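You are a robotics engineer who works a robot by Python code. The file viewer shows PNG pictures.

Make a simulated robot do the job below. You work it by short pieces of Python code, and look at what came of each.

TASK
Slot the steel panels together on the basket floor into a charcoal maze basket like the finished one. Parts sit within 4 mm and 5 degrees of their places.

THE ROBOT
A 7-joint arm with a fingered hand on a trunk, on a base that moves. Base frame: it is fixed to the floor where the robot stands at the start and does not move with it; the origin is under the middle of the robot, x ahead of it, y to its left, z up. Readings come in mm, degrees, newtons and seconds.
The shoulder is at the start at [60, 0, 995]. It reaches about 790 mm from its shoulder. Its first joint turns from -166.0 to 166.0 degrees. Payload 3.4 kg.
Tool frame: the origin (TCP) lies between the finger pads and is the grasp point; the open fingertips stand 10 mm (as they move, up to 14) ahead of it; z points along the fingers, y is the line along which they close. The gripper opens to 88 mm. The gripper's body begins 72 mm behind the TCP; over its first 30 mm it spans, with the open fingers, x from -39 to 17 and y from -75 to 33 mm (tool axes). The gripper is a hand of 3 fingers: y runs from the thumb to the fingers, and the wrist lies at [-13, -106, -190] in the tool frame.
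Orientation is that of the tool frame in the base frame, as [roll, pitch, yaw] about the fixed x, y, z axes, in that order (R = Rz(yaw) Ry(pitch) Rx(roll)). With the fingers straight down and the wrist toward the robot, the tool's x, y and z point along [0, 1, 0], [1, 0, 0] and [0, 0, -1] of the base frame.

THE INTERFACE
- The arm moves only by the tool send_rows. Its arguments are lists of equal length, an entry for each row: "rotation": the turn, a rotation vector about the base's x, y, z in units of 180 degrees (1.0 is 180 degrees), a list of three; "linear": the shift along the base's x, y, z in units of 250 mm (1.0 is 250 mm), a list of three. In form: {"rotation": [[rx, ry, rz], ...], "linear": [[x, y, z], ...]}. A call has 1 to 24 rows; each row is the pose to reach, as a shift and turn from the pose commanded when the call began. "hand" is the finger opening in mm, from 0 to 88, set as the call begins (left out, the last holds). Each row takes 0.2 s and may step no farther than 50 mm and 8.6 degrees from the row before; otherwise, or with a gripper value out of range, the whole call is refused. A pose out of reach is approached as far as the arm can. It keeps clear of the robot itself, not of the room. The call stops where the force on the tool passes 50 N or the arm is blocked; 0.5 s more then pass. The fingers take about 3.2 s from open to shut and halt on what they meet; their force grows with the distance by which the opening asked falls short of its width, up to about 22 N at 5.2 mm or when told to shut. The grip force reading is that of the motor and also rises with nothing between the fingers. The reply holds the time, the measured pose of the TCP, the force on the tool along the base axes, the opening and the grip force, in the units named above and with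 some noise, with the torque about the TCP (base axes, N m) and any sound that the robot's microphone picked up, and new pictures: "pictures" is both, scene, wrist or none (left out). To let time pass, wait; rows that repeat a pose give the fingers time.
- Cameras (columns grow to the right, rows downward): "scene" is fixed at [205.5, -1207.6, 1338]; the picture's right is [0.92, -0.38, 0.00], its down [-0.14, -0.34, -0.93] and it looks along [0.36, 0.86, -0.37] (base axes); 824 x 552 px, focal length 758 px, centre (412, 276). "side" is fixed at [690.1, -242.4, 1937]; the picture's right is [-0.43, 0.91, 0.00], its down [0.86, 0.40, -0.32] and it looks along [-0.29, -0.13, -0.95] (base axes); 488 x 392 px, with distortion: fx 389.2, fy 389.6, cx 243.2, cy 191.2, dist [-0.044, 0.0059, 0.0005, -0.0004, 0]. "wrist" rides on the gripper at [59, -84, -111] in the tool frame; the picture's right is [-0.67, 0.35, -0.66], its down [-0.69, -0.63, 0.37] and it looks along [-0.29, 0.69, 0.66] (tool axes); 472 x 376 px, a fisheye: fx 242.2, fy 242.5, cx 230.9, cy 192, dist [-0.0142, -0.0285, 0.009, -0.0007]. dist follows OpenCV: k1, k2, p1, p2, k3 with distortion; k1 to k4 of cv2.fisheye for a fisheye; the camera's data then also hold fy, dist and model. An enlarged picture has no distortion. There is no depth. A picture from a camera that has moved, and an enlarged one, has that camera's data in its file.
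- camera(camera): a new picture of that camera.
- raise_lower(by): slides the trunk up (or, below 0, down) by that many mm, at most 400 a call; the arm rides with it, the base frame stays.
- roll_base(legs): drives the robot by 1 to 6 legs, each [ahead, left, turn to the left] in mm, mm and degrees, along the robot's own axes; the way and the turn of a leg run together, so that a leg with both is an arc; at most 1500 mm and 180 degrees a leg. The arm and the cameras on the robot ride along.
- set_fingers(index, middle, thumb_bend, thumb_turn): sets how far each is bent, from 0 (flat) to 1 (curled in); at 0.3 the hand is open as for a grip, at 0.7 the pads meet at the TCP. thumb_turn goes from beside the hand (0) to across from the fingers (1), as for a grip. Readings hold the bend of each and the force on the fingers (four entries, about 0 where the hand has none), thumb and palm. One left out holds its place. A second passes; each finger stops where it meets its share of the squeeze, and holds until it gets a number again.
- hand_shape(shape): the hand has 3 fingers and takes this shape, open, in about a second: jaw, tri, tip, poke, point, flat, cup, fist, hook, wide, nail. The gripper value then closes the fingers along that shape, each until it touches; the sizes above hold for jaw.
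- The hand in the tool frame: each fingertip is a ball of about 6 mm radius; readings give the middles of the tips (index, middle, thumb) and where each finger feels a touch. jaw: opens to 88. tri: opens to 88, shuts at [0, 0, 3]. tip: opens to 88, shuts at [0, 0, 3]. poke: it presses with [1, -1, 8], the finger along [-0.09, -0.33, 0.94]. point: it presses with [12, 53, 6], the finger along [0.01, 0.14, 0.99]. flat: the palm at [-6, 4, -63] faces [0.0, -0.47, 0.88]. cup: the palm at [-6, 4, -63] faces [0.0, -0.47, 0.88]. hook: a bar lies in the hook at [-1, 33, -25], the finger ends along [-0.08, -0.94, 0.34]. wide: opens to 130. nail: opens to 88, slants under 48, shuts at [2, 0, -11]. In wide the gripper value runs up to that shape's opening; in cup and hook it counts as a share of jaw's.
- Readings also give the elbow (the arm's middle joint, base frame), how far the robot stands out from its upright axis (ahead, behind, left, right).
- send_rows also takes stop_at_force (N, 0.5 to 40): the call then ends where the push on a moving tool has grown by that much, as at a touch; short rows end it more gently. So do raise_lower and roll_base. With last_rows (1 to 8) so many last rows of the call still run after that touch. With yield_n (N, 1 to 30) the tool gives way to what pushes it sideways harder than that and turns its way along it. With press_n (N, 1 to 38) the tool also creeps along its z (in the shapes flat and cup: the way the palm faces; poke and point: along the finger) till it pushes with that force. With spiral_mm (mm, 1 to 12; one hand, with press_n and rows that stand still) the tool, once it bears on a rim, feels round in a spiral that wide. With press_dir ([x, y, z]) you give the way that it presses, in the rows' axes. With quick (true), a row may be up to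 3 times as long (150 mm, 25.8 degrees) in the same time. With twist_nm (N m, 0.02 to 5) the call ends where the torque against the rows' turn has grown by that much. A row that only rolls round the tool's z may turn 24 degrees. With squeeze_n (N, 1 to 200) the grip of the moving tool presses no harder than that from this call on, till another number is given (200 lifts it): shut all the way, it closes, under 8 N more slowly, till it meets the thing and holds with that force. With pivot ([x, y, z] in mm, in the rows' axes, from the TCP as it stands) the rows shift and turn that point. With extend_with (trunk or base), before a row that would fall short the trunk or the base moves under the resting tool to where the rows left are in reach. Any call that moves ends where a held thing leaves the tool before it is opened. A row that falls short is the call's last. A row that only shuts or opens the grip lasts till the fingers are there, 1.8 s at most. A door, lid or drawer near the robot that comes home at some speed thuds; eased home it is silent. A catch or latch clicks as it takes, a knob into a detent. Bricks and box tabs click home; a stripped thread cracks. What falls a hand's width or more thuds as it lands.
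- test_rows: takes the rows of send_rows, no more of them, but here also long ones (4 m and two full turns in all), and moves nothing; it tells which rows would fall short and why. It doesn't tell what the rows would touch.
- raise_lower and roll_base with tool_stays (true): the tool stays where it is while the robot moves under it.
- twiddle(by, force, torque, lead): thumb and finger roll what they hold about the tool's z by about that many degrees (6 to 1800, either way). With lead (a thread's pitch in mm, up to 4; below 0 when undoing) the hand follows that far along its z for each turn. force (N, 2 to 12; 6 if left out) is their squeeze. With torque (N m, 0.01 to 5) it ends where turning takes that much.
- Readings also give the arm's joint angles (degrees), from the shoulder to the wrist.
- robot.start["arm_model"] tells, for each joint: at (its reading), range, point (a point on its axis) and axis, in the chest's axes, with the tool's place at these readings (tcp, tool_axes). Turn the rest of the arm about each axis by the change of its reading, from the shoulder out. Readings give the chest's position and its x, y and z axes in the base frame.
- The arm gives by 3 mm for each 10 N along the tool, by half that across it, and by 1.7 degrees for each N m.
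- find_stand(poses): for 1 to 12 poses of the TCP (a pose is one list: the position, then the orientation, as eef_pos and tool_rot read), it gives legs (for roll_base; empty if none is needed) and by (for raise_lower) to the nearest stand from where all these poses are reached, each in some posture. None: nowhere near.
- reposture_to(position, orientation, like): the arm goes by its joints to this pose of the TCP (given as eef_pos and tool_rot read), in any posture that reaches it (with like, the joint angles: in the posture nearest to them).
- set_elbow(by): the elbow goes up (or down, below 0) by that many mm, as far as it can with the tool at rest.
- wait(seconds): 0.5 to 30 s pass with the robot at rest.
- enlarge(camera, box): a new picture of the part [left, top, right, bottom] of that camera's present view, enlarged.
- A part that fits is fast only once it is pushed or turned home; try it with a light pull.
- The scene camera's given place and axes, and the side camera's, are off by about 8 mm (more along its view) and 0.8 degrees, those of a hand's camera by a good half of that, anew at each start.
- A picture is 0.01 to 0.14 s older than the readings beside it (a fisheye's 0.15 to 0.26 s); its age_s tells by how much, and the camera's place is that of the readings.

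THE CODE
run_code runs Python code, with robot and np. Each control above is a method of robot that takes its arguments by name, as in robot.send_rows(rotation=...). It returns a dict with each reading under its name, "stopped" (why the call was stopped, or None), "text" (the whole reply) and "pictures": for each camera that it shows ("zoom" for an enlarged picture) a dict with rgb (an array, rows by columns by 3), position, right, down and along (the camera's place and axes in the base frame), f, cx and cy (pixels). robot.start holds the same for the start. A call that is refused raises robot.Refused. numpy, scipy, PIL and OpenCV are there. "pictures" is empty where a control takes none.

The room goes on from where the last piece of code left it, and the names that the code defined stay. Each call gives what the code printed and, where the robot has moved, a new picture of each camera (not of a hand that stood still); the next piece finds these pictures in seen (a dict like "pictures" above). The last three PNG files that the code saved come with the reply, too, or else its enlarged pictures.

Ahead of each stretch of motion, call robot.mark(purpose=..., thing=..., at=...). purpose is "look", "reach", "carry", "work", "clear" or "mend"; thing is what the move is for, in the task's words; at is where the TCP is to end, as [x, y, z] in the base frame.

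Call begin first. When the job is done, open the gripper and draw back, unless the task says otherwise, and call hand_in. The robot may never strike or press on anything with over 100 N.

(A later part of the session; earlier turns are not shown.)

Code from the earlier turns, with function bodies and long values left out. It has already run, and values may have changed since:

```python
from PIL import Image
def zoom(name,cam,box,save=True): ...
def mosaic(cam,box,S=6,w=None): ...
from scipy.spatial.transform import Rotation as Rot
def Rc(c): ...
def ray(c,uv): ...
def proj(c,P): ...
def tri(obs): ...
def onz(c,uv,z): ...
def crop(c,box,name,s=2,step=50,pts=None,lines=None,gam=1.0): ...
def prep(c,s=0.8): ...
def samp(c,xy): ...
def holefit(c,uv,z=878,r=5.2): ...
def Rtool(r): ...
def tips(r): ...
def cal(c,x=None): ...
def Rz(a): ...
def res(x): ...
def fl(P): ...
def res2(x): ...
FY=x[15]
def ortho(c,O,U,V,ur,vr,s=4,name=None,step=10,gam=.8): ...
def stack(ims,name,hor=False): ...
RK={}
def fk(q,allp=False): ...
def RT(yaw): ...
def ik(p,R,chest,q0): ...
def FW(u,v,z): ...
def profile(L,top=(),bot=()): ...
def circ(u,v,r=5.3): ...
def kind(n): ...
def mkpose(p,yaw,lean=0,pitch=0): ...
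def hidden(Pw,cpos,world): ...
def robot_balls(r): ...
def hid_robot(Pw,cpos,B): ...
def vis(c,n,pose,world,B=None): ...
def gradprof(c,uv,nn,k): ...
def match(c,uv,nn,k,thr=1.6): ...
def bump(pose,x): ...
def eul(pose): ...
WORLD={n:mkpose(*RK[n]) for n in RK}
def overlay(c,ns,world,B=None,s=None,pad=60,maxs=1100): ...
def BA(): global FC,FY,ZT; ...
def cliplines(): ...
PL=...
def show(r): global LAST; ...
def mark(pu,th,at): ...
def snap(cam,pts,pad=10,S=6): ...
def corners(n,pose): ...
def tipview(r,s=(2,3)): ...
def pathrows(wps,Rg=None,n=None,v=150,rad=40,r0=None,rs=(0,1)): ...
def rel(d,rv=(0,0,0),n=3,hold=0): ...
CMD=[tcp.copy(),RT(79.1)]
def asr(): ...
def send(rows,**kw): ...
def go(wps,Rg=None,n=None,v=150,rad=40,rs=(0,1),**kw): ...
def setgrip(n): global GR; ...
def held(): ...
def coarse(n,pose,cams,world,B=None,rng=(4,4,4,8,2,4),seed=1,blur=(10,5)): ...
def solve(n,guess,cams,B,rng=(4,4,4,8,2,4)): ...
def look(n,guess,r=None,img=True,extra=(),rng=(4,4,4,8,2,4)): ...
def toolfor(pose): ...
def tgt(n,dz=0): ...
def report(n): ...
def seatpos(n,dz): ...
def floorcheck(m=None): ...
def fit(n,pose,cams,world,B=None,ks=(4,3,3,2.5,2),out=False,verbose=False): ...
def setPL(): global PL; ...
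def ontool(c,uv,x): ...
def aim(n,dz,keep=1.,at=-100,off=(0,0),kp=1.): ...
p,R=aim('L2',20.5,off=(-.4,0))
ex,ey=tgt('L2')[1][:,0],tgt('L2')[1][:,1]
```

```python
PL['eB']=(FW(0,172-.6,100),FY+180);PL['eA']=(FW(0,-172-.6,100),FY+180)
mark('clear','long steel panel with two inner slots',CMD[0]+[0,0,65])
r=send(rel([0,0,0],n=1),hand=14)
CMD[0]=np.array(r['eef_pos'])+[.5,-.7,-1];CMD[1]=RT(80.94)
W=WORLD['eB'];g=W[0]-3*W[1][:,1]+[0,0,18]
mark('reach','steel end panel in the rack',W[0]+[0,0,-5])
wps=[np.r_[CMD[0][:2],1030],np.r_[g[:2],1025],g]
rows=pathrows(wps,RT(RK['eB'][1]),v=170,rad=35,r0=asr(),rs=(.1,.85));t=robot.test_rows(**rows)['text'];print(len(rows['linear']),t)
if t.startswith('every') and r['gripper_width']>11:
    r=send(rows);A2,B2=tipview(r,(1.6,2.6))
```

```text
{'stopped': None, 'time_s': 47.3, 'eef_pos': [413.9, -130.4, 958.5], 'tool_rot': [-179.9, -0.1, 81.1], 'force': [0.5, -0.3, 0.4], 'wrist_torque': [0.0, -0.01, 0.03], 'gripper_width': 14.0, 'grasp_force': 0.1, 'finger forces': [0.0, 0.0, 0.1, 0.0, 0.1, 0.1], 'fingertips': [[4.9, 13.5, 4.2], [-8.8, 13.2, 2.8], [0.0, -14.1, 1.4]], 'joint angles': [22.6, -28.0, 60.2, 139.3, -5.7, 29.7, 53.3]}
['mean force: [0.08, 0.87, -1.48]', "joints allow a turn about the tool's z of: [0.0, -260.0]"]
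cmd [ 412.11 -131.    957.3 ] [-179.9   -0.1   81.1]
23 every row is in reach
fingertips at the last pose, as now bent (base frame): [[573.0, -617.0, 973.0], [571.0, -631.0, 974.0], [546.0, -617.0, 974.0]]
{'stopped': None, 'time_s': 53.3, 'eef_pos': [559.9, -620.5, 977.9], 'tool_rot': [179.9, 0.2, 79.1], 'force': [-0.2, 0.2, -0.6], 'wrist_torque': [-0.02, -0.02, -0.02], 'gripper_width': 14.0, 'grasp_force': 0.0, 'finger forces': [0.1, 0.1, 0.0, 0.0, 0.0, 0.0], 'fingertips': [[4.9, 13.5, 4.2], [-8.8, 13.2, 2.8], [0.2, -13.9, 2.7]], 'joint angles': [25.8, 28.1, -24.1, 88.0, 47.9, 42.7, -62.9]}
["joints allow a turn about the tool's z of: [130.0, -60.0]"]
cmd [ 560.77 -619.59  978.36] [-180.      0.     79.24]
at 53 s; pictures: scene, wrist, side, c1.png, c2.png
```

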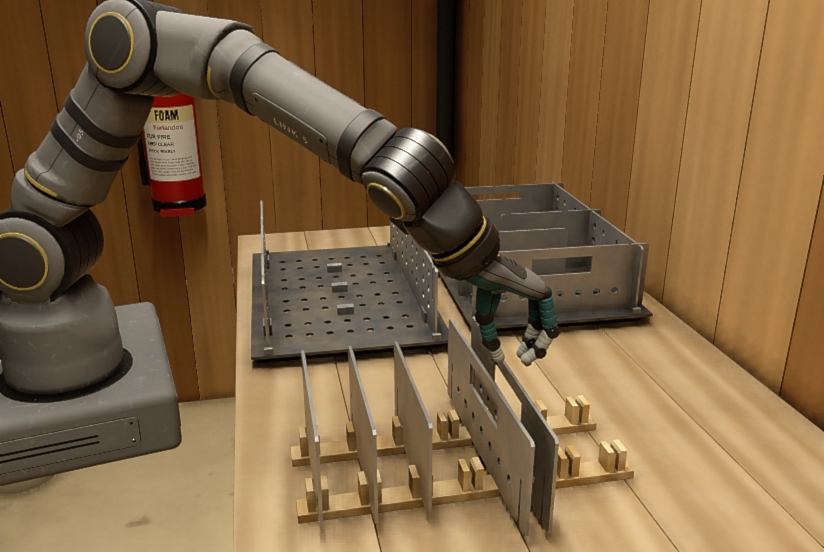

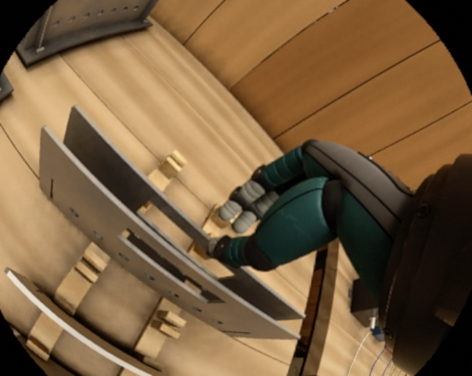

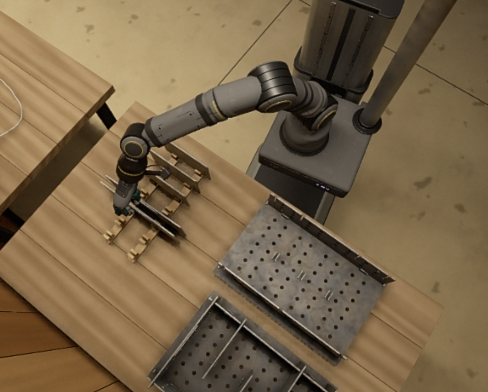

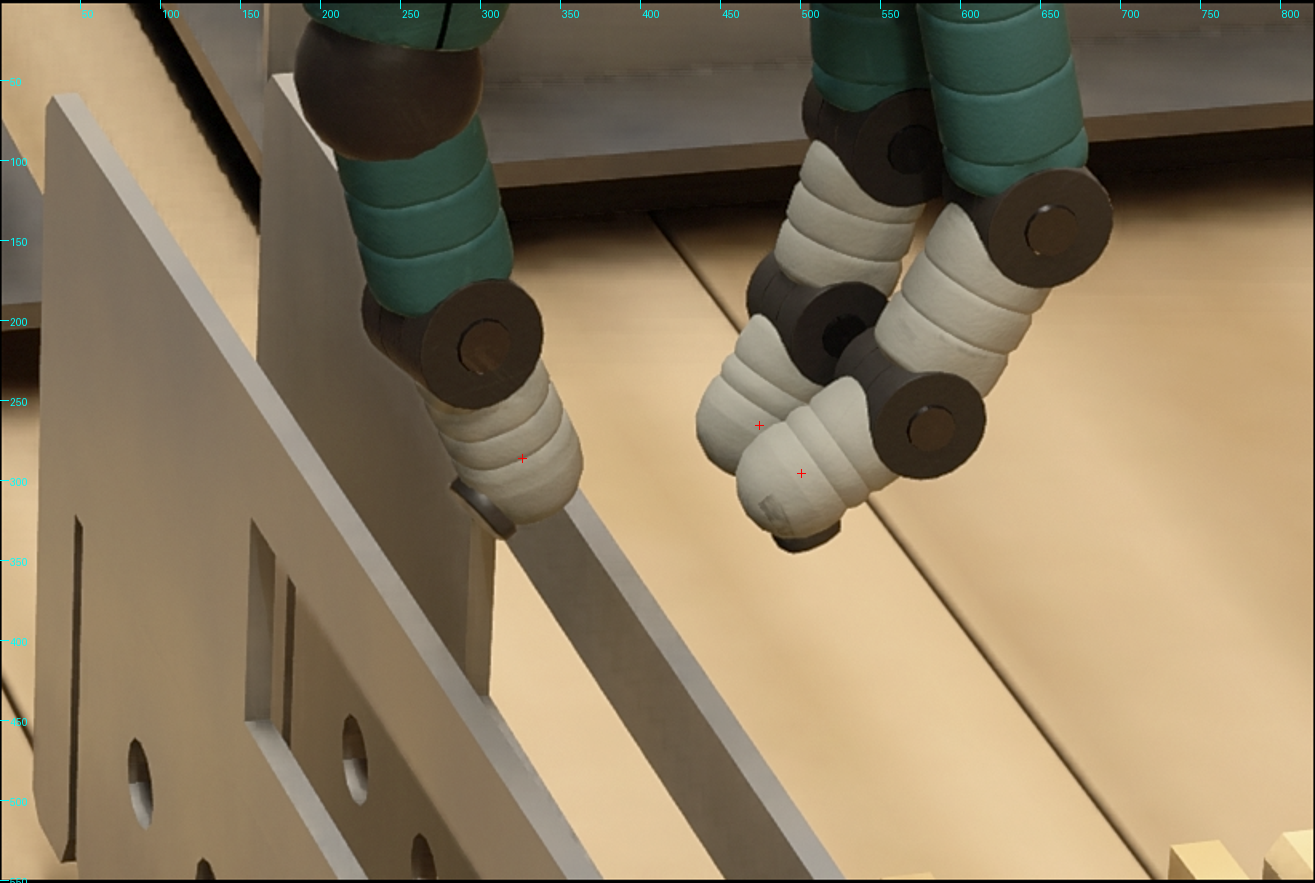

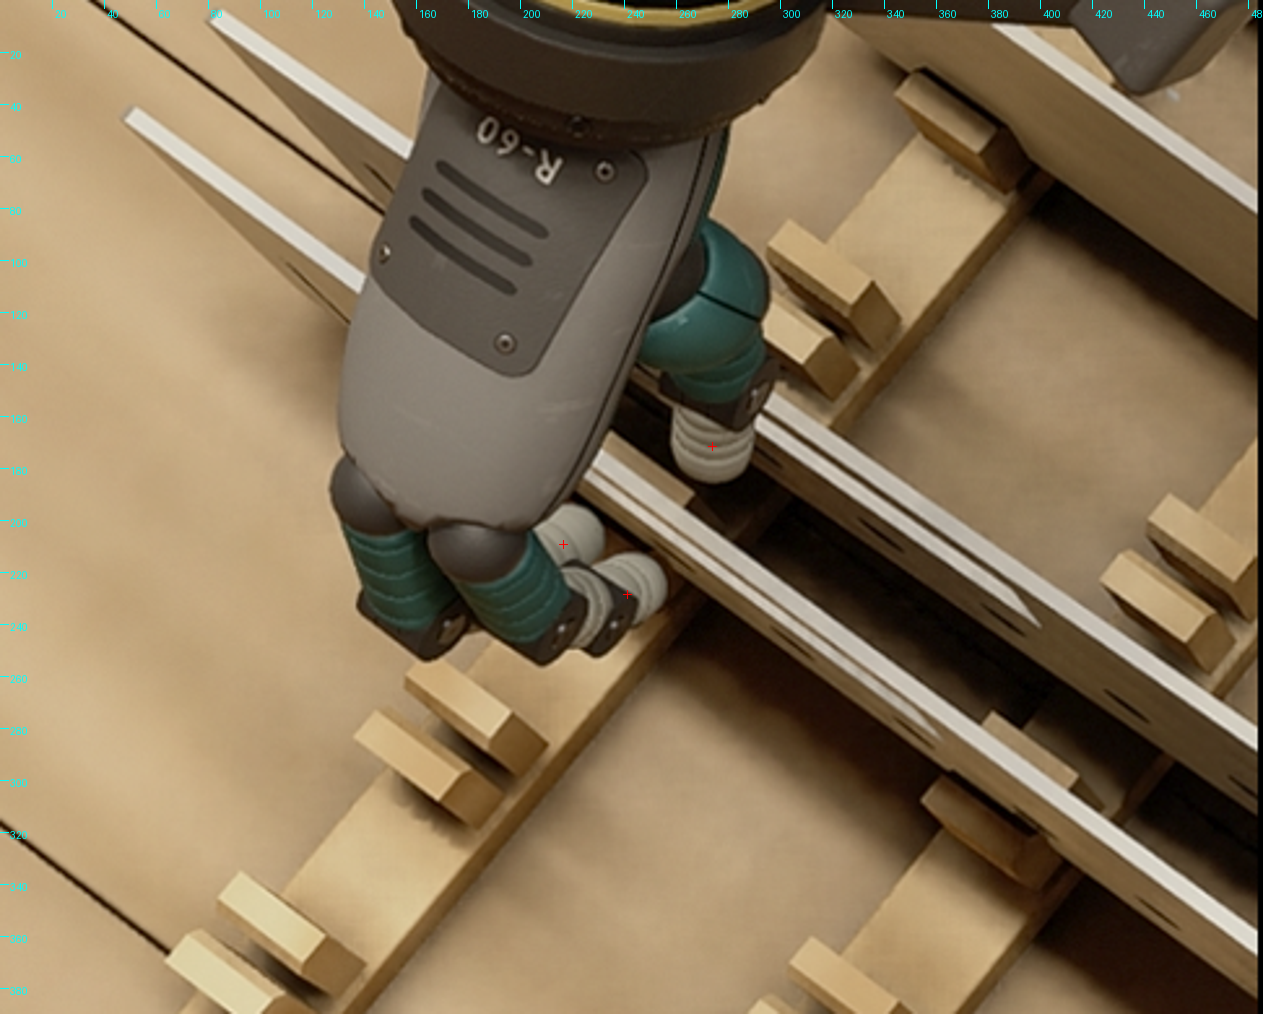

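```python
for n in('eA','eB','L1','L2'):
    look(n,WORLD[n],img=False)
    if n[0]=='L':report(n)
W=WORLD['eB'];print('A',(WORLD['eA'][0]-W[0])@W[1])
for k,a,b in(('thumb',(519,461),(713,442)),('mid',(792,484),(569,539)),('idx',(751,423),(631,588))):
    P,e=tri([(A2,np.array(a)/1.6-.2),(B2,np.array(b)/2.6-.3)]);print(k,(P-W[0])@W[1],e[0])
def onx(c,uv,x):
    d=ray(c,uv)@W[1];o=(c['position']-W[0])@W[1];return o+d*(x-o[0])/d[0]
for k,uv,x in(('IP near',(483,345),-7),('IP mid',(452,332),0),('nail',(452,486),2),('nail',(503,538),-4),('outer',(427,405),2)):print(k,onx(A2,np.array(uv)/1.6,x))
print(onx(B2,np.array((755,398))/2.6,8))
```

```text
eA [ 533.59 -614.62  960.41] [-0.01  0.01 80.46] ([(544, 564), (342, 350)], 0.2, array([-0.04,  0.1 ,  0.23,  0.28]))
eB [ 557.79 -619.07  960.43] [-0.04 -0.01 79.23] ([(315, 324), (373, 394)], 0.19, array([-0.13,  0.09,  0.15,  0.24]))
L1 [ 633.28 -175.42  969.4 ] [-0.07 -0.02 78.22] ([(171, 199), (702, 757)], 0.2, array([-0.13,  0.45,  0.24, -0.11]))
 rel (lean,pitch,yaw) [-0.07 -0.02 -0.02] top [-0.61  0.27  0.06]
  bottom at -129 [-0.57  0.19  0.01]
  bottom at 129 [-0.57  0.1   0.11]
L2 [ 413.95 -129.75  969.23] [-0.01 -0.01 78.24] ([(638, 838), (887, 907)], 0.2, array([ 0.22, -0.15,  0.14,  0.01]))
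 rel (lean,pitch,yaw) [-0.01 -0.01  0.  ] top [-0.59  0.3  -0.12]
  bottom at -129 [-0.57  0.28 -0.14]
  bottom at 129 [-0.57  0.28 -0.09]
A [-0.15 24.61 -0.01]
thumb [-1.28 12.17 14.75] 0.03730325528304145
mid [-10.13 -14.37  13.78] 0.0836410984429808
idx [  3.67 -14.79  13.76] 0.09497767077995466
IP near [-7.   18.47 31.59]
IP mid [ 0.   19.51 29.72]
nail [ 2.   18.14 10.74]
nail [-4.   14.38  7.4 ]
outer [ 2.   21.21 20.5 ]
[ 8.   20.27 35.27]
at 53 s; pictures: 294_zoom.png, 295_zoom.png, 296_zoom.png
```

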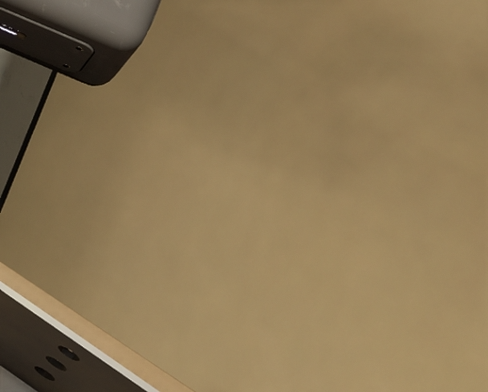

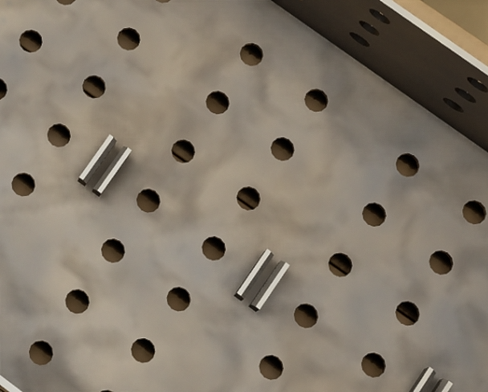

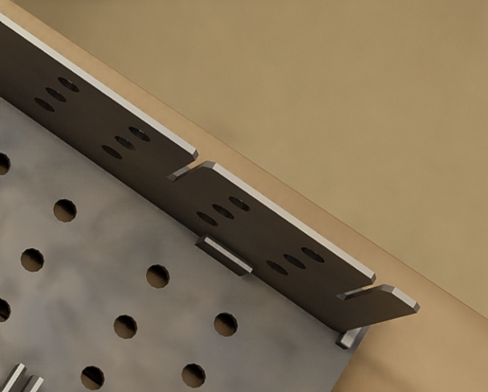

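```python
d=W[1]@np.array([1.0,-1.6,0])
r=go([CMD[0]+d+[0,0,-6],CMD[0]+d+[0,0,-21.8]],n=6,stop_at_force=4)
if not r['stopped'] and max(r['finger forces'])<1:
    r=send(rel([0,0,0],n=1),hand=0)
look('eA',WORLD['eA'],img=False);C=look('eB',WORLD['eB']);a=snap('scene',tips(r),12);Image.fromarray(a['rgb']).save('c2.png')
```

```text
{'stopped': None, 'time_s': 55.1, 'eef_pos': [560.3, -618.0, 954.9], 'tool_rot': [179.9, 0.2, 79.1], 'force': [-0.6, -0.6, -0.3], 'wrist_torque': [0.0, -0.01, -0.01], 'gripper_width': 14.0, 'grasp_force': 0.1, 'finger forces': [0.0, 0.0, 0.0, 0.1, 0.1, 0.0], 'fingertips': [[4.9, 13.5, 4.2], [-8.8, 13.2, 2.8], [0.2, -13.9, 2.7]], 'joint angles': [26.7, 29.8, -22.4, 89.6, 50.2, 39.9, -65.8]}
["joints allow a turn about the tool's z of: [130.0, -70.0]"]
cmd [ 562.53 -618.91  956.56] [-180.      0.     79.24]
{'stopped': None, 'time_s': 56.3, 'eef_pos': [560.8, -618.5, 954.5], 'tool_rot': [180.0, 0.2, 79.1], 'force': [-0.6, -0.3, -0.4], 'wrist_torque': [-0.02, -0.03, -0.04], 'gripper_width': 0.1, 'grasp_force': 22.0, 'finger forces': [13.7, 6.0, 0.1, 0.0, 19.3, 0.1], 'fingertips': [[4.6, 4.1, 2.9], [-8.2, 4.1, 2.5], [0.0, -5.7, 1.9]], 'joint angles': [26.8, 29.8, -22.4, 89.7, 50.3, 39.8, -65.9]}
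['mean force: [0.23, -0.17, 0.3]', 'touch: [[5.3, 1.2, 2.9], [-8.2, 1.3, 3.7], [0.6, -2.0, 2.2]]', "joints allow a turn about the tool's z of: [130.0, -70.0]"]
cmd [ 562.53 -618.91  956.56] [-180.      0.     79.24]
eA [ 533.58 -614.65  960.42] [-0.01  0.01 80.45] ([(544, 564), (348, 356)], 0.2, array([-0.06,  0.09,  0.29,  0.34]))
eB [ 560.35 -619.57  960.43] [ 1.48 -0.01 79.23] ([(276, 290), (337, 379)], 0.23, array([-0.23,  0.06,  0.21,  0.27]))
at 56 s; pictures: scene, wrist, side, c1.png, c2.png
```

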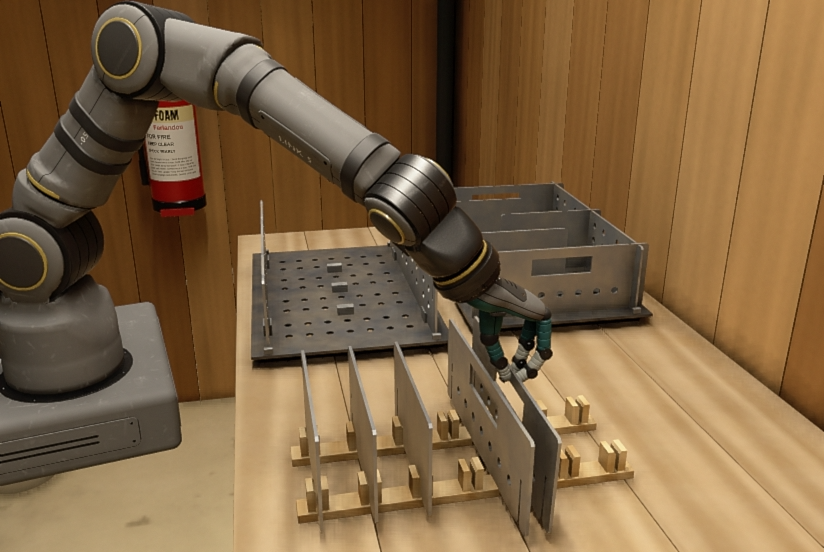

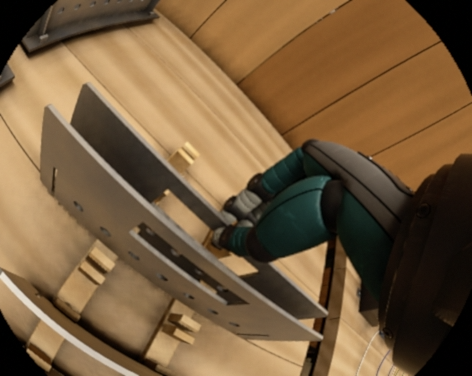

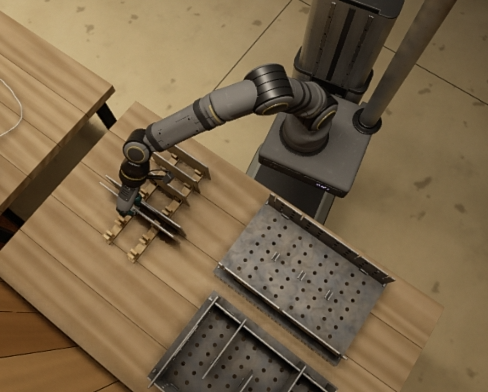

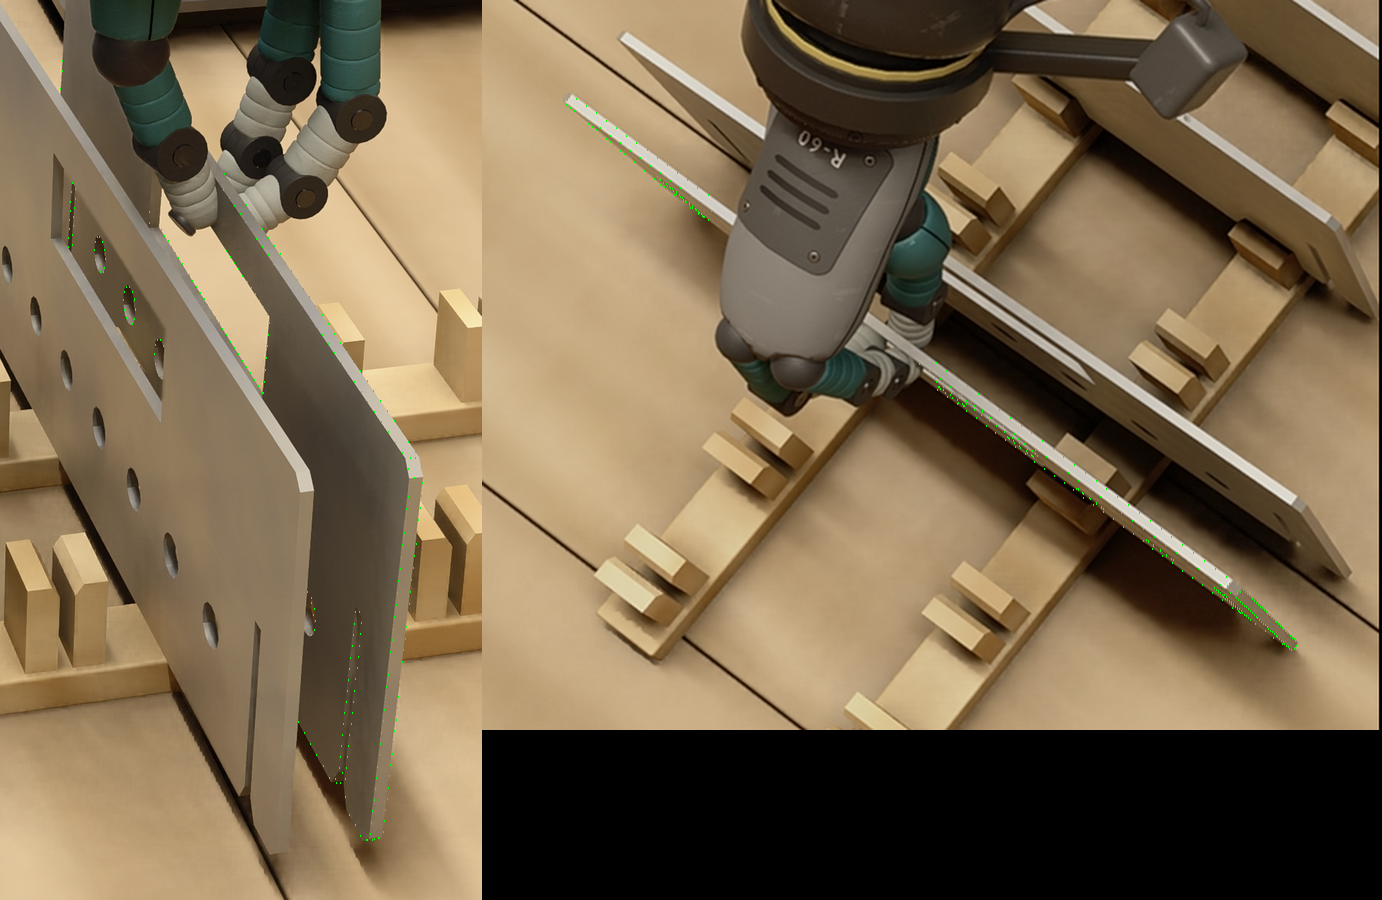

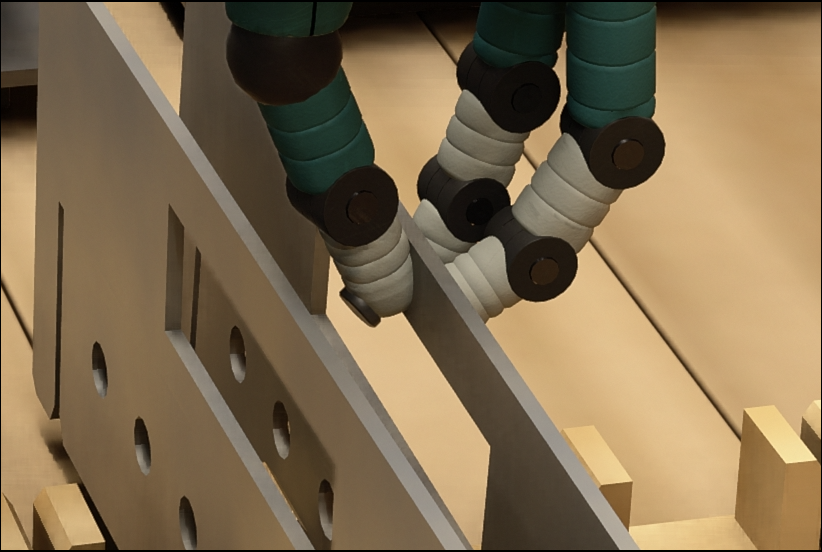

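```python
CMD[0]=CMD[0]+[-1.8,0,-1.5]
setgrip('eB')
mark('carry','steel end panel',PL['eB'][0]+[0,0,-5])
r=go([CMD[0]+[0,0,32],CMD[0]+[0,0,55]-12*W[1][:,1]],n=10,rad=6);C=look('eB',held())
```

```text
{'stopped': None, 'time_s': 58.8, 'eef_pos': [573.0, -622.0, 1011.0], 'tool_rot': [180.0, 0.2, 79.1], 'force': [0.4, -0.4, -4.9], 'wrist_torque': [0.01, -0.02, -0.01], 'gripper_width': 0.1, 'grasp_force': 22.0, 'finger forces': [14.1, 6.2, 0.0, 0.0, 19.8, 0.1], 'fingertips': [[4.6, 4.1, 2.9], [-10.2, 3.4, 3.6], [0.0, -5.7, 1.9]], 'joint angles': [24.8, 28.8, -25.4, 80.8, 44.0, 47.7, -56.4]}
['touch: [[5.7, 0.3, 2.5], [-9.9, 1.4, 2.7], [-0.2, -1.8, 1.9]]', "joints allow a turn about the tool's z of: [120.0, -50.0]"]
cmd [ 572.51 -621.15 1010.07] [-180.      0.     79.24]
eB [ 572.62 -623.24 1016.36] [ 2.33  0.52 78.81] ([(462, 475), (384, 392)], 0.28, array([-0.39,  0.03,  0.62,  0.1 ]))
at 59 s; pictures: scene, wrist, side, c1.png
```

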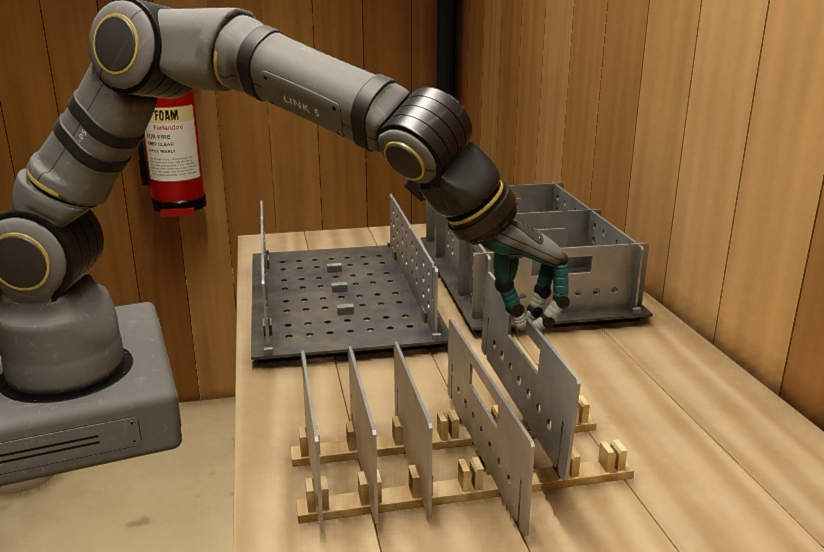

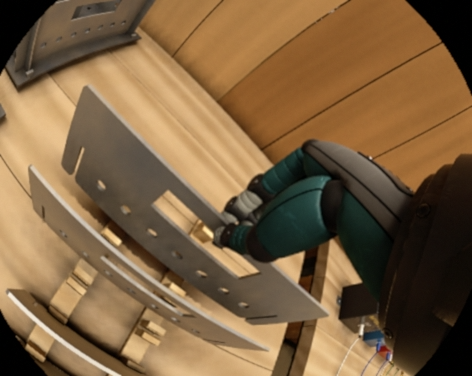

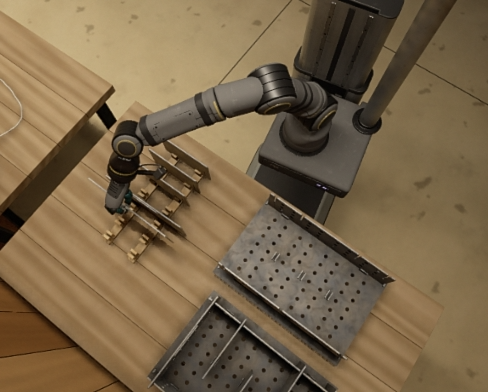

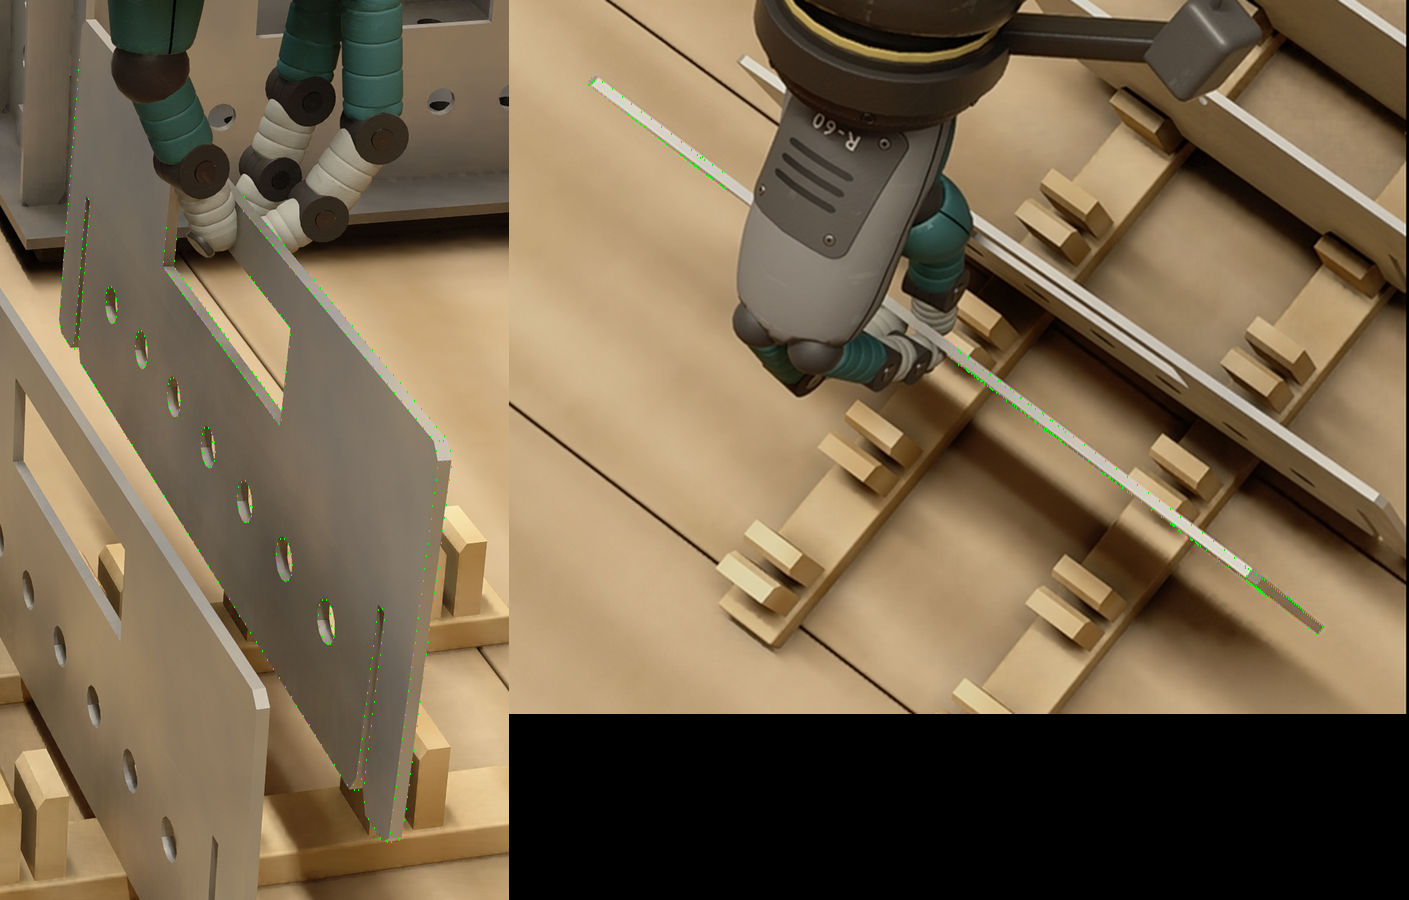

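```python
def carry(n,dz,z1=1112,z2=1104,rs=(.15,.9),rad=45,v=140,first=()):
    p,R=aim(n,dz)
    wps=list(first)+[np.r_[CMD[0][:2],z1],np.r_[p[:2],z2],p]
    rows=pathrows(wps,R,v=v,rad=rad,r0=asr(),rs=rs);t=robot.test_rows(**rows)['text'];print(len(rows['linear']),t)
    t2=robot.test_rows(**pathrows(wps[:-1]+[p+[0,0,-dz-3]],R,v=v,rad=rad,r0=asr(),rs=(rs[0],rs[1]-.1)))['text'];print(t2)
    if t.startswith('every') and t2.startswith('every'):
        r=send(rows);C=look(n,held(),extra=corners(n,tgt(n)),rng=(5,5,4,6,3,6));report(n);return C
setgrip('eB');C=carry('eB',112)
```

```text
24 every row is in reach
fingertips at the last pose, as now bent (base frame): [[553.0, 25.0, 1072.0], [568.0, 22.0, 1072.0], [556.0, 14.0, 1073.0]]
every row is in reach
fingertips at the last pose, as now bent (base frame): [[553.0, 25.0, 957.0], [568.0, 22.0, 957.0], [556.0, 14.0, 958.0]]
{'stopped': None, 'time_s': 64.9, 'eef_pos': [556.1, 20.9, 1074.7], 'tool_rot': [-179.9, 0.2, 168.6], 'force': [0.4, 0.5, -4.2], 'wrist_torque': [0.04, -0.04, 0.02], 'gripper_width': 0.1, 'grasp_force': 21.3, 'finger forces': [13.3, 7.2, 0.2, 0.0, 20.0, 0.0], 'fingertips': [[5.8, 2.9, 4.6], [-6.8, 4.7, 2.5], [0.0, -5.7, 1.9]], 'joint angles': [-24.5, 28.1, 4.4, 67.0, 29.0, 62.7, -59.0]}
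['touch: [[4.3, -0.4, 2.7], [-6.8, 0.2, 2.6], [0.6, -1.2, 2.4]]', "joints allow a turn about the tool's z of: [130.0, -30.0]"]
cmd [ 556.8    19.83 1074.97] [180.     0.   168.67]
eB [ 557.24   18.22 1081.05] [  3.59  -0.48 173.91] ([(602, 627), (265, 277)], 0.32, array([ 0.17,  0.39,  0.01, -0.61]))
 rel (lean,pitch,yaw) [ 3.59 -0.48  5.67] top [  2.18  -2.08 111.7 ]
  bottom at -112 [  2.94  -6.83 110.97]
  bottom at 112 [  1.83  15.29 112.84]
at 65 s; pictures: scene, wrist, side, c1.png
```

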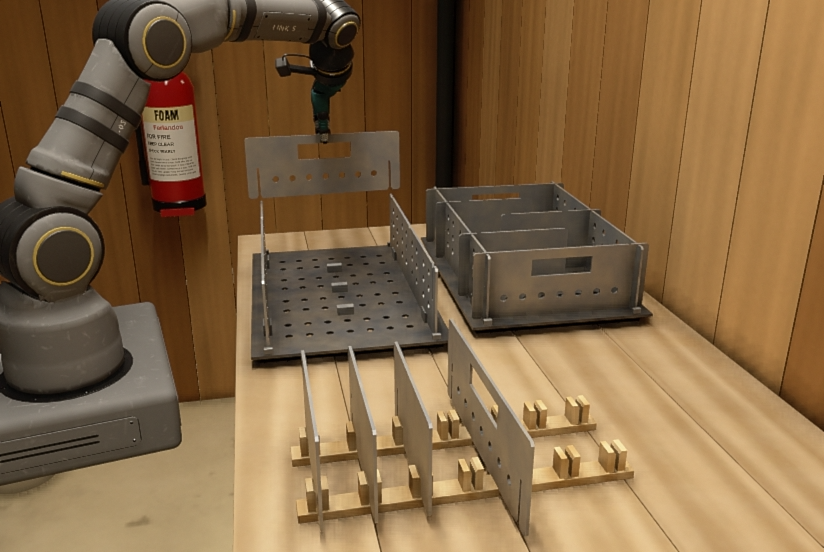

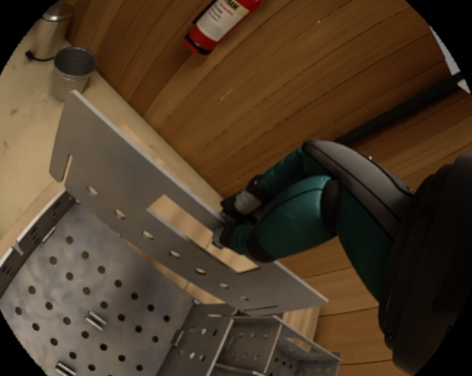

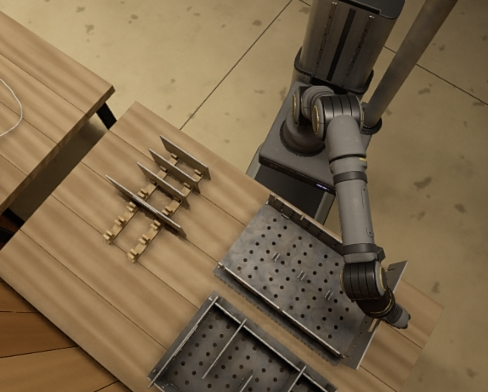

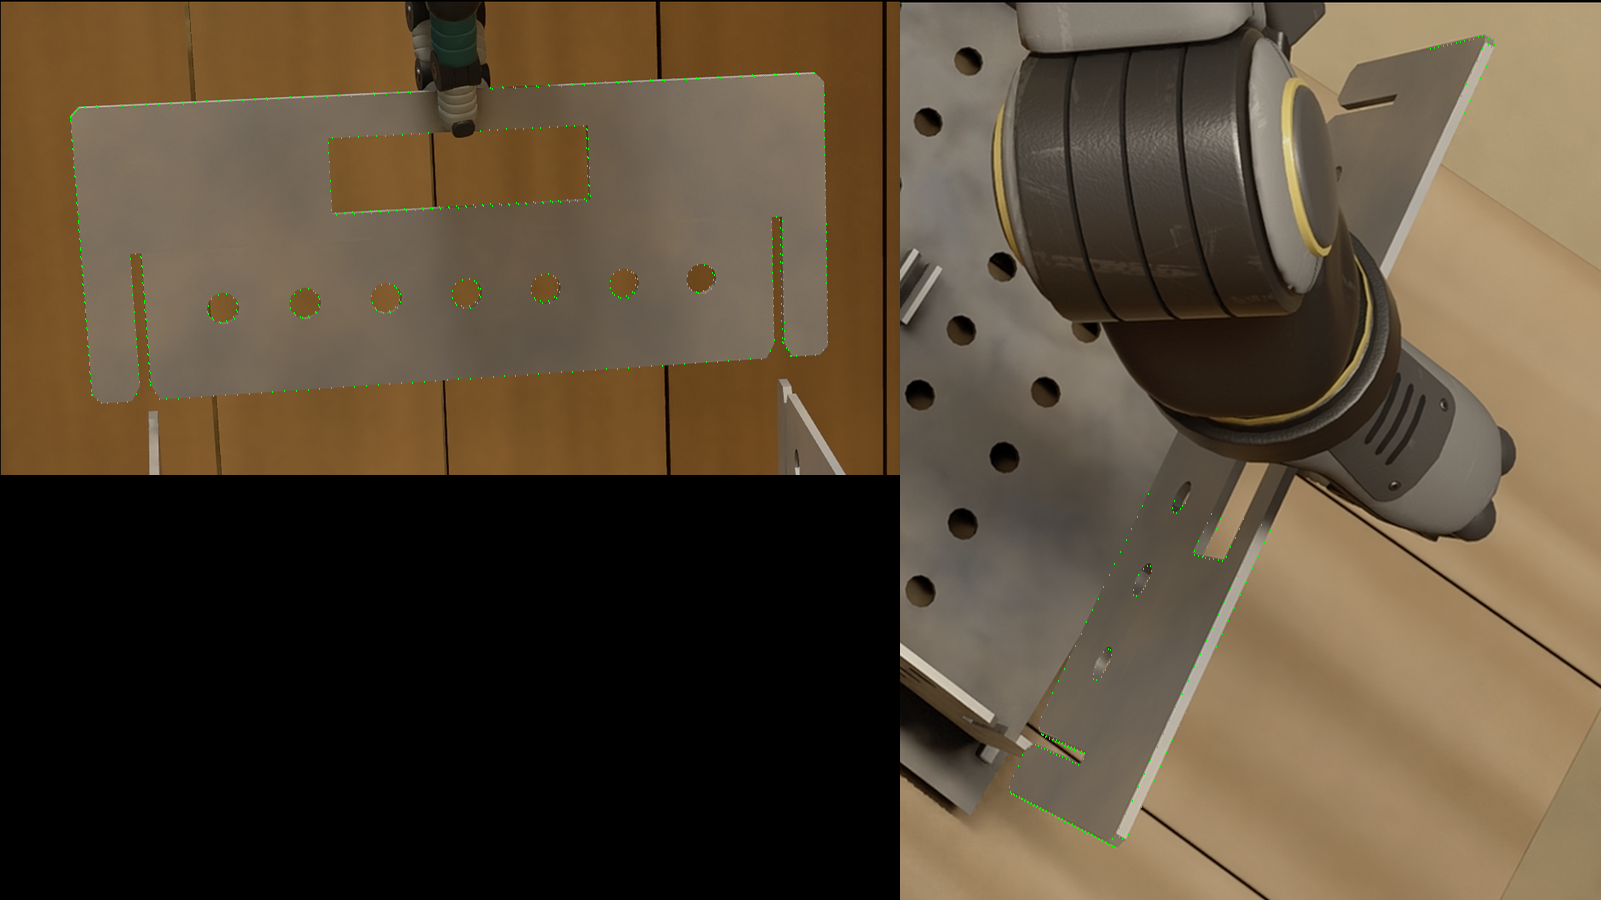

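```python
setgrip('eB');p,R=aim('eB',104,off=(.2,0))
r=go([p],R,n=7);C=look('eB',held(),extra=corners('eB',tgt('eB',50)));report('eB')
```

```text
{'stopped': None, 'time_s': 66.9, 'eef_pos': [561.2, 23.1, 1067.3], 'tool_rot': [-179.7, 0.1, 162.9], 'force': [-0.3, 0.1, -5.6], 'wrist_torque': [-0.02, 0.0, 0.04], 'gripper_width': 0.1, 'grasp_force': 21.8, 'finger forces': [13.9, 6.0, 0.1, 0.0, 19.5, 0.0], 'fingertips': [[5.8, 2.9, 4.6], [-8.8, 4.4, 2.3], [1.1, -6.5, 2.1]], 'joint angles': [-26.4, 27.5, 3.1, 69.2, 27.6, 58.3, -53.5]}
['touch: [[5.6, 0.0, 2.7], [-9.4, 0.4, 2.9], [0.3, -2.8, 2.1]]', "joints allow a turn about the tool's z of: [120.0, -40.0]"]
cmd [ 560.57   23.39 1067.07] [180.   0. 163.]
eB [ 561.06   21.95 1073.16] [  3.6   -0.02 163.22] ([(580, 599), (257, 289)], 0.25, array([ 0.33,  0.44,  0.43, -0.35]))
 rel (lean,pitch,yaw) [ 3.6  -0.02 -5.02] top [ -0.8   -6.5  103.81]
  bottom at -112 [  0.22   9.54 103.96]
  bottom at 112 [ -0.64 -10.06 104.05]
at 67 s; pictures: scene, wrist, side, c1.png
```

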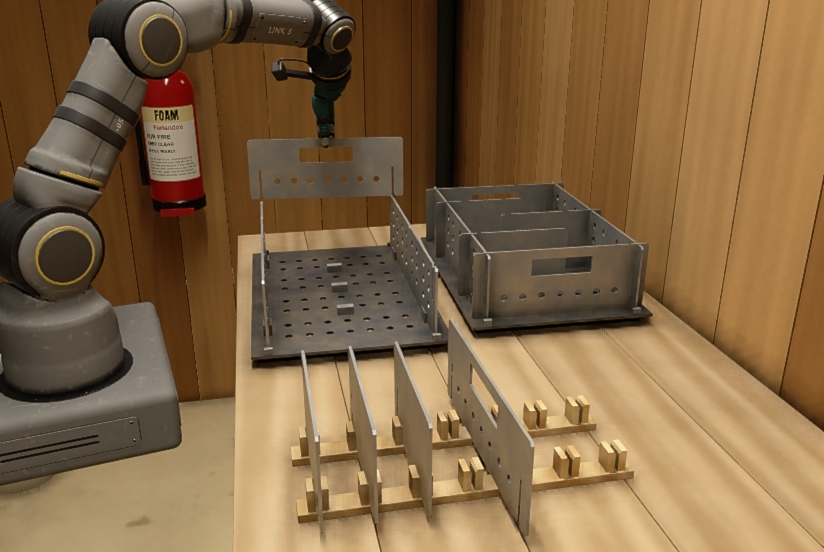

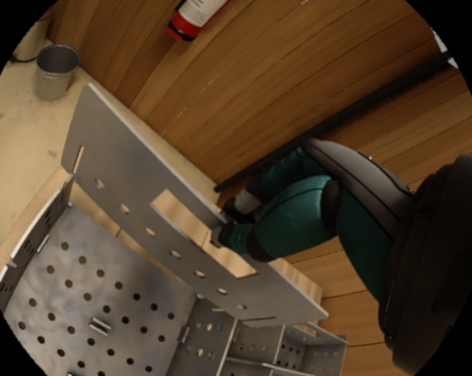

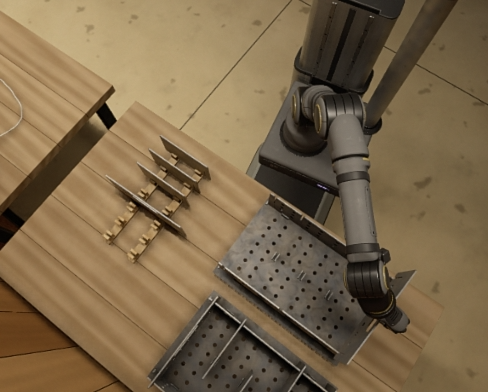

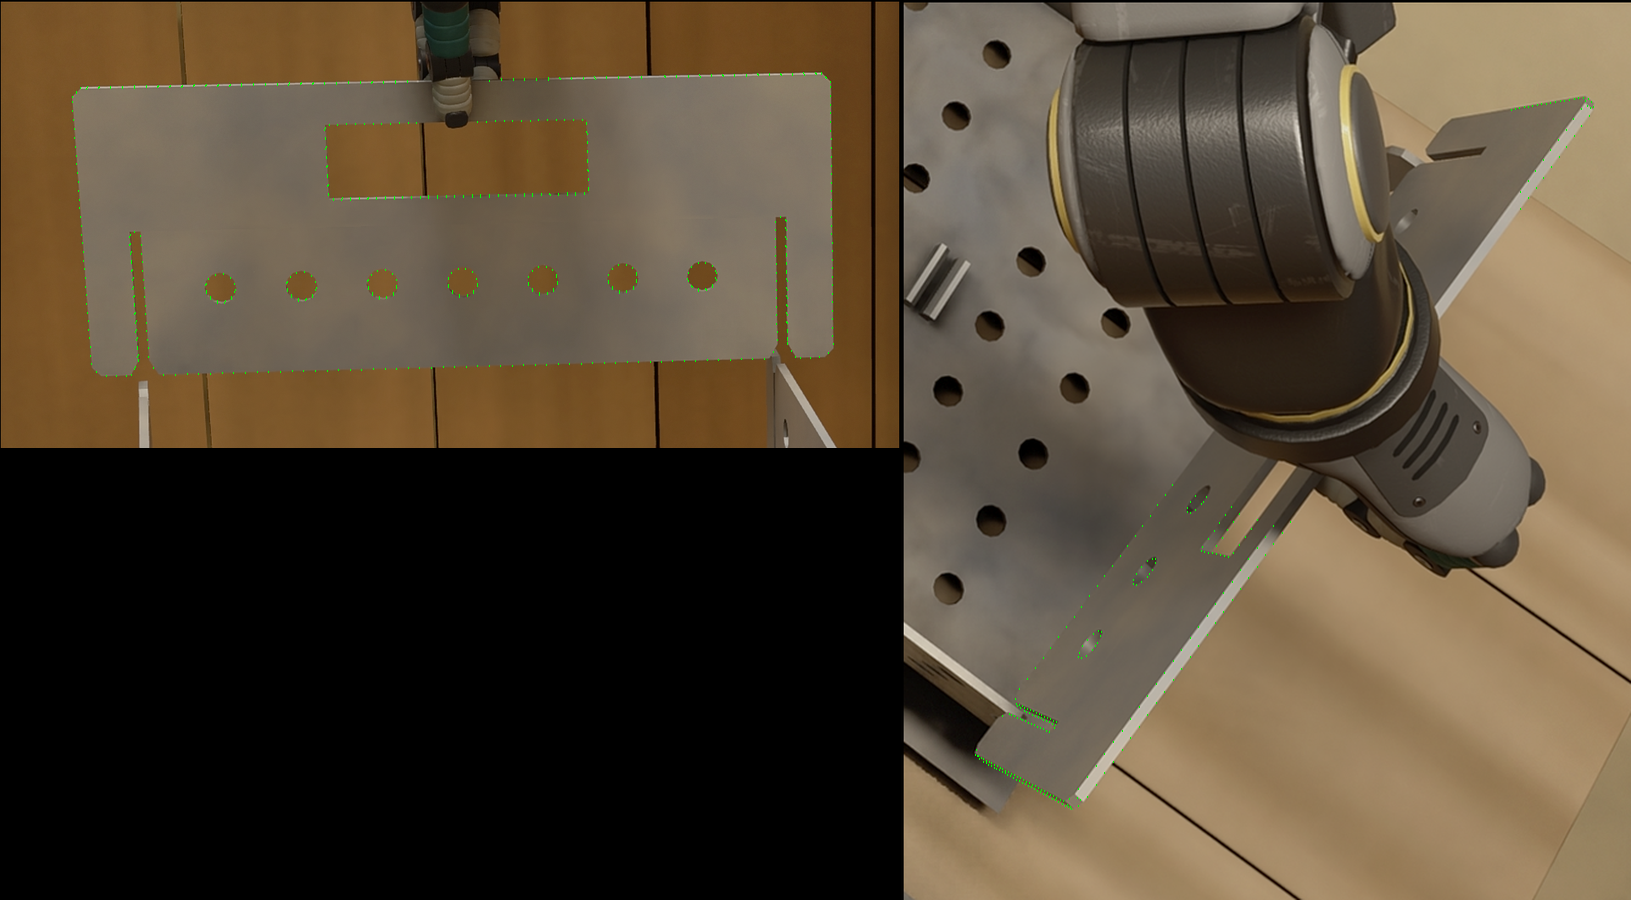

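```python
for i in range(3):
    r=show(robot.wait(seconds=0.5));C=look('eB',WORLD['eB'],rng=(3,3,2,3,2,8));report('eB')
```

```text
{'stopped': None, 'time_s': 67.4, 'eef_pos': [561.6, 23.1, 1067.5], 'tool_rot': [-179.7, 0.1, 162.9], 'force': [0.2, 0.6, -5.4], 'wrist_torque': [-0.03, 0.01, -0.02], 'gripper_width': 0.1, 'grasp_force': 22.0, 'finger forces': [14.1, 5.6, 0.0, 0.0, 19.5, 0.0], 'fingertips': [[5.8, 2.9, 4.6], [-8.8, 4.4, 2.3], [1.1, -6.5, 2.1]], 'joint angles': [-26.3, 27.6, 3.1, 69.0, 27.5, 58.4, -53.5]}
['mean force: [0.14, 0.04, -5.4]', 'touch: [[5.9, -0.8, 3.3], [-7.9, 0.1, 2.6], [0.5, -3.4, 1.9]]']
eB [ 561.65   21.97 1073.45] [  3.54  -0.18 162.65] ([(583, 598), (267, 291)], 0.25, array([ 0.29,  0.49,  0.35, -0.46]))
 rel (lean,pitch,yaw) [ 3.54 -0.18 -5.59] top [ -1.37  -6.64 104.1 ]
  bottom at -112 [  0.07  10.39 103.95]
  bottom at 112 [ -1.   -11.44 104.65]
{'stopped': None, 'time_s': 67.9, 'eef_pos': [561.6, 23.1, 1067.5], 'tool_rot': [-179.7, 0.1, 162.9], 'force': [1.0, 0.5, -4.7], 'wrist_torque': [0.02, 0.03, 0.0], 'gripper_width': 0.1, 'grasp_force': 22.2, 'finger forces': [14.0, 5.7, 0.0, 0.1, 19.5, 0.0], 'fingertips': [[5.8, 2.9, 4.6], [-8.8, 4.4, 2.3], [1.1, -6.5, 2.1]], 'joint angles': [-26.3, 27.6, 3.1, 69.0, 27.6, 58.4, -53.5]}
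['mean force: [-0.1, 0.17, -5.29]', 'touch: [[5.9, -0.5, 3.2], [-9.2, -0.6, 3.0], [1.2, -3.5, 2.1]]']
eB [ 561.61   21.95 1073.4 ] [  3.44  -0.22 162.91] ([(583, 599), (267, 291)], 0.24, array([ 0.3 ,  0.39,  0.35, -0.38]))
 rel (lean,pitch,yaw) [ 3.44 -0.22 -5.33] top [ -1.35  -6.61 104.06]
  bottom at -112 [  0.08   9.73 103.8 ]
  bottom at 112 [ -0.89 -11.07 104.67]
{'stopped': None, 'time_s': 68.4, 'eef_pos': [561.6, 23.1, 1067.5], 'tool_rot': [-179.7, 0.1, 162.9], 'force': [0.2, -1.0, -5.1], 'wrist_torque': [0.0, -0.02, 0.0], 'gripper_width': 0.1, 'grasp_force': 22.0, 'finger forces': [14.1, 5.8, 0.1, 0.0, 19.6, 0.0], 'fingertips': [[5.8, 2.9, 4.6], [-8.8, 4.4, 2.3], [1.1, -6.5, 2.1]], 'joint angles': [-26.3, 27.6, 3.1, 69.0, 27.6, 58.4, -53.5]}
['mean force: [-0.11, -0.07, -5.15]', 'touch: [[6.5, 0.0, 4.1], [-9.3, 0.5, 3.2], [1.2, -2.8, 1.2]]']
eB [ 561.6    21.93 1073.4 ] [  3.37  -0.32 162.83] ([(588, 602), (261, 291)], 0.25, array([ 0.33,  0.39,  0.36, -0.35]))
 rel (lean,pitch,yaw) [ 3.37 -0.32 -5.41] top [ -1.33  -6.6  104.06]
  bottom at -112 [  0.29   9.76 103.6 ]
  bottom at 112 [ -0.71 -11.35 104.87]
at 68 s; pictures: scene, wrist, side, c1.png
```

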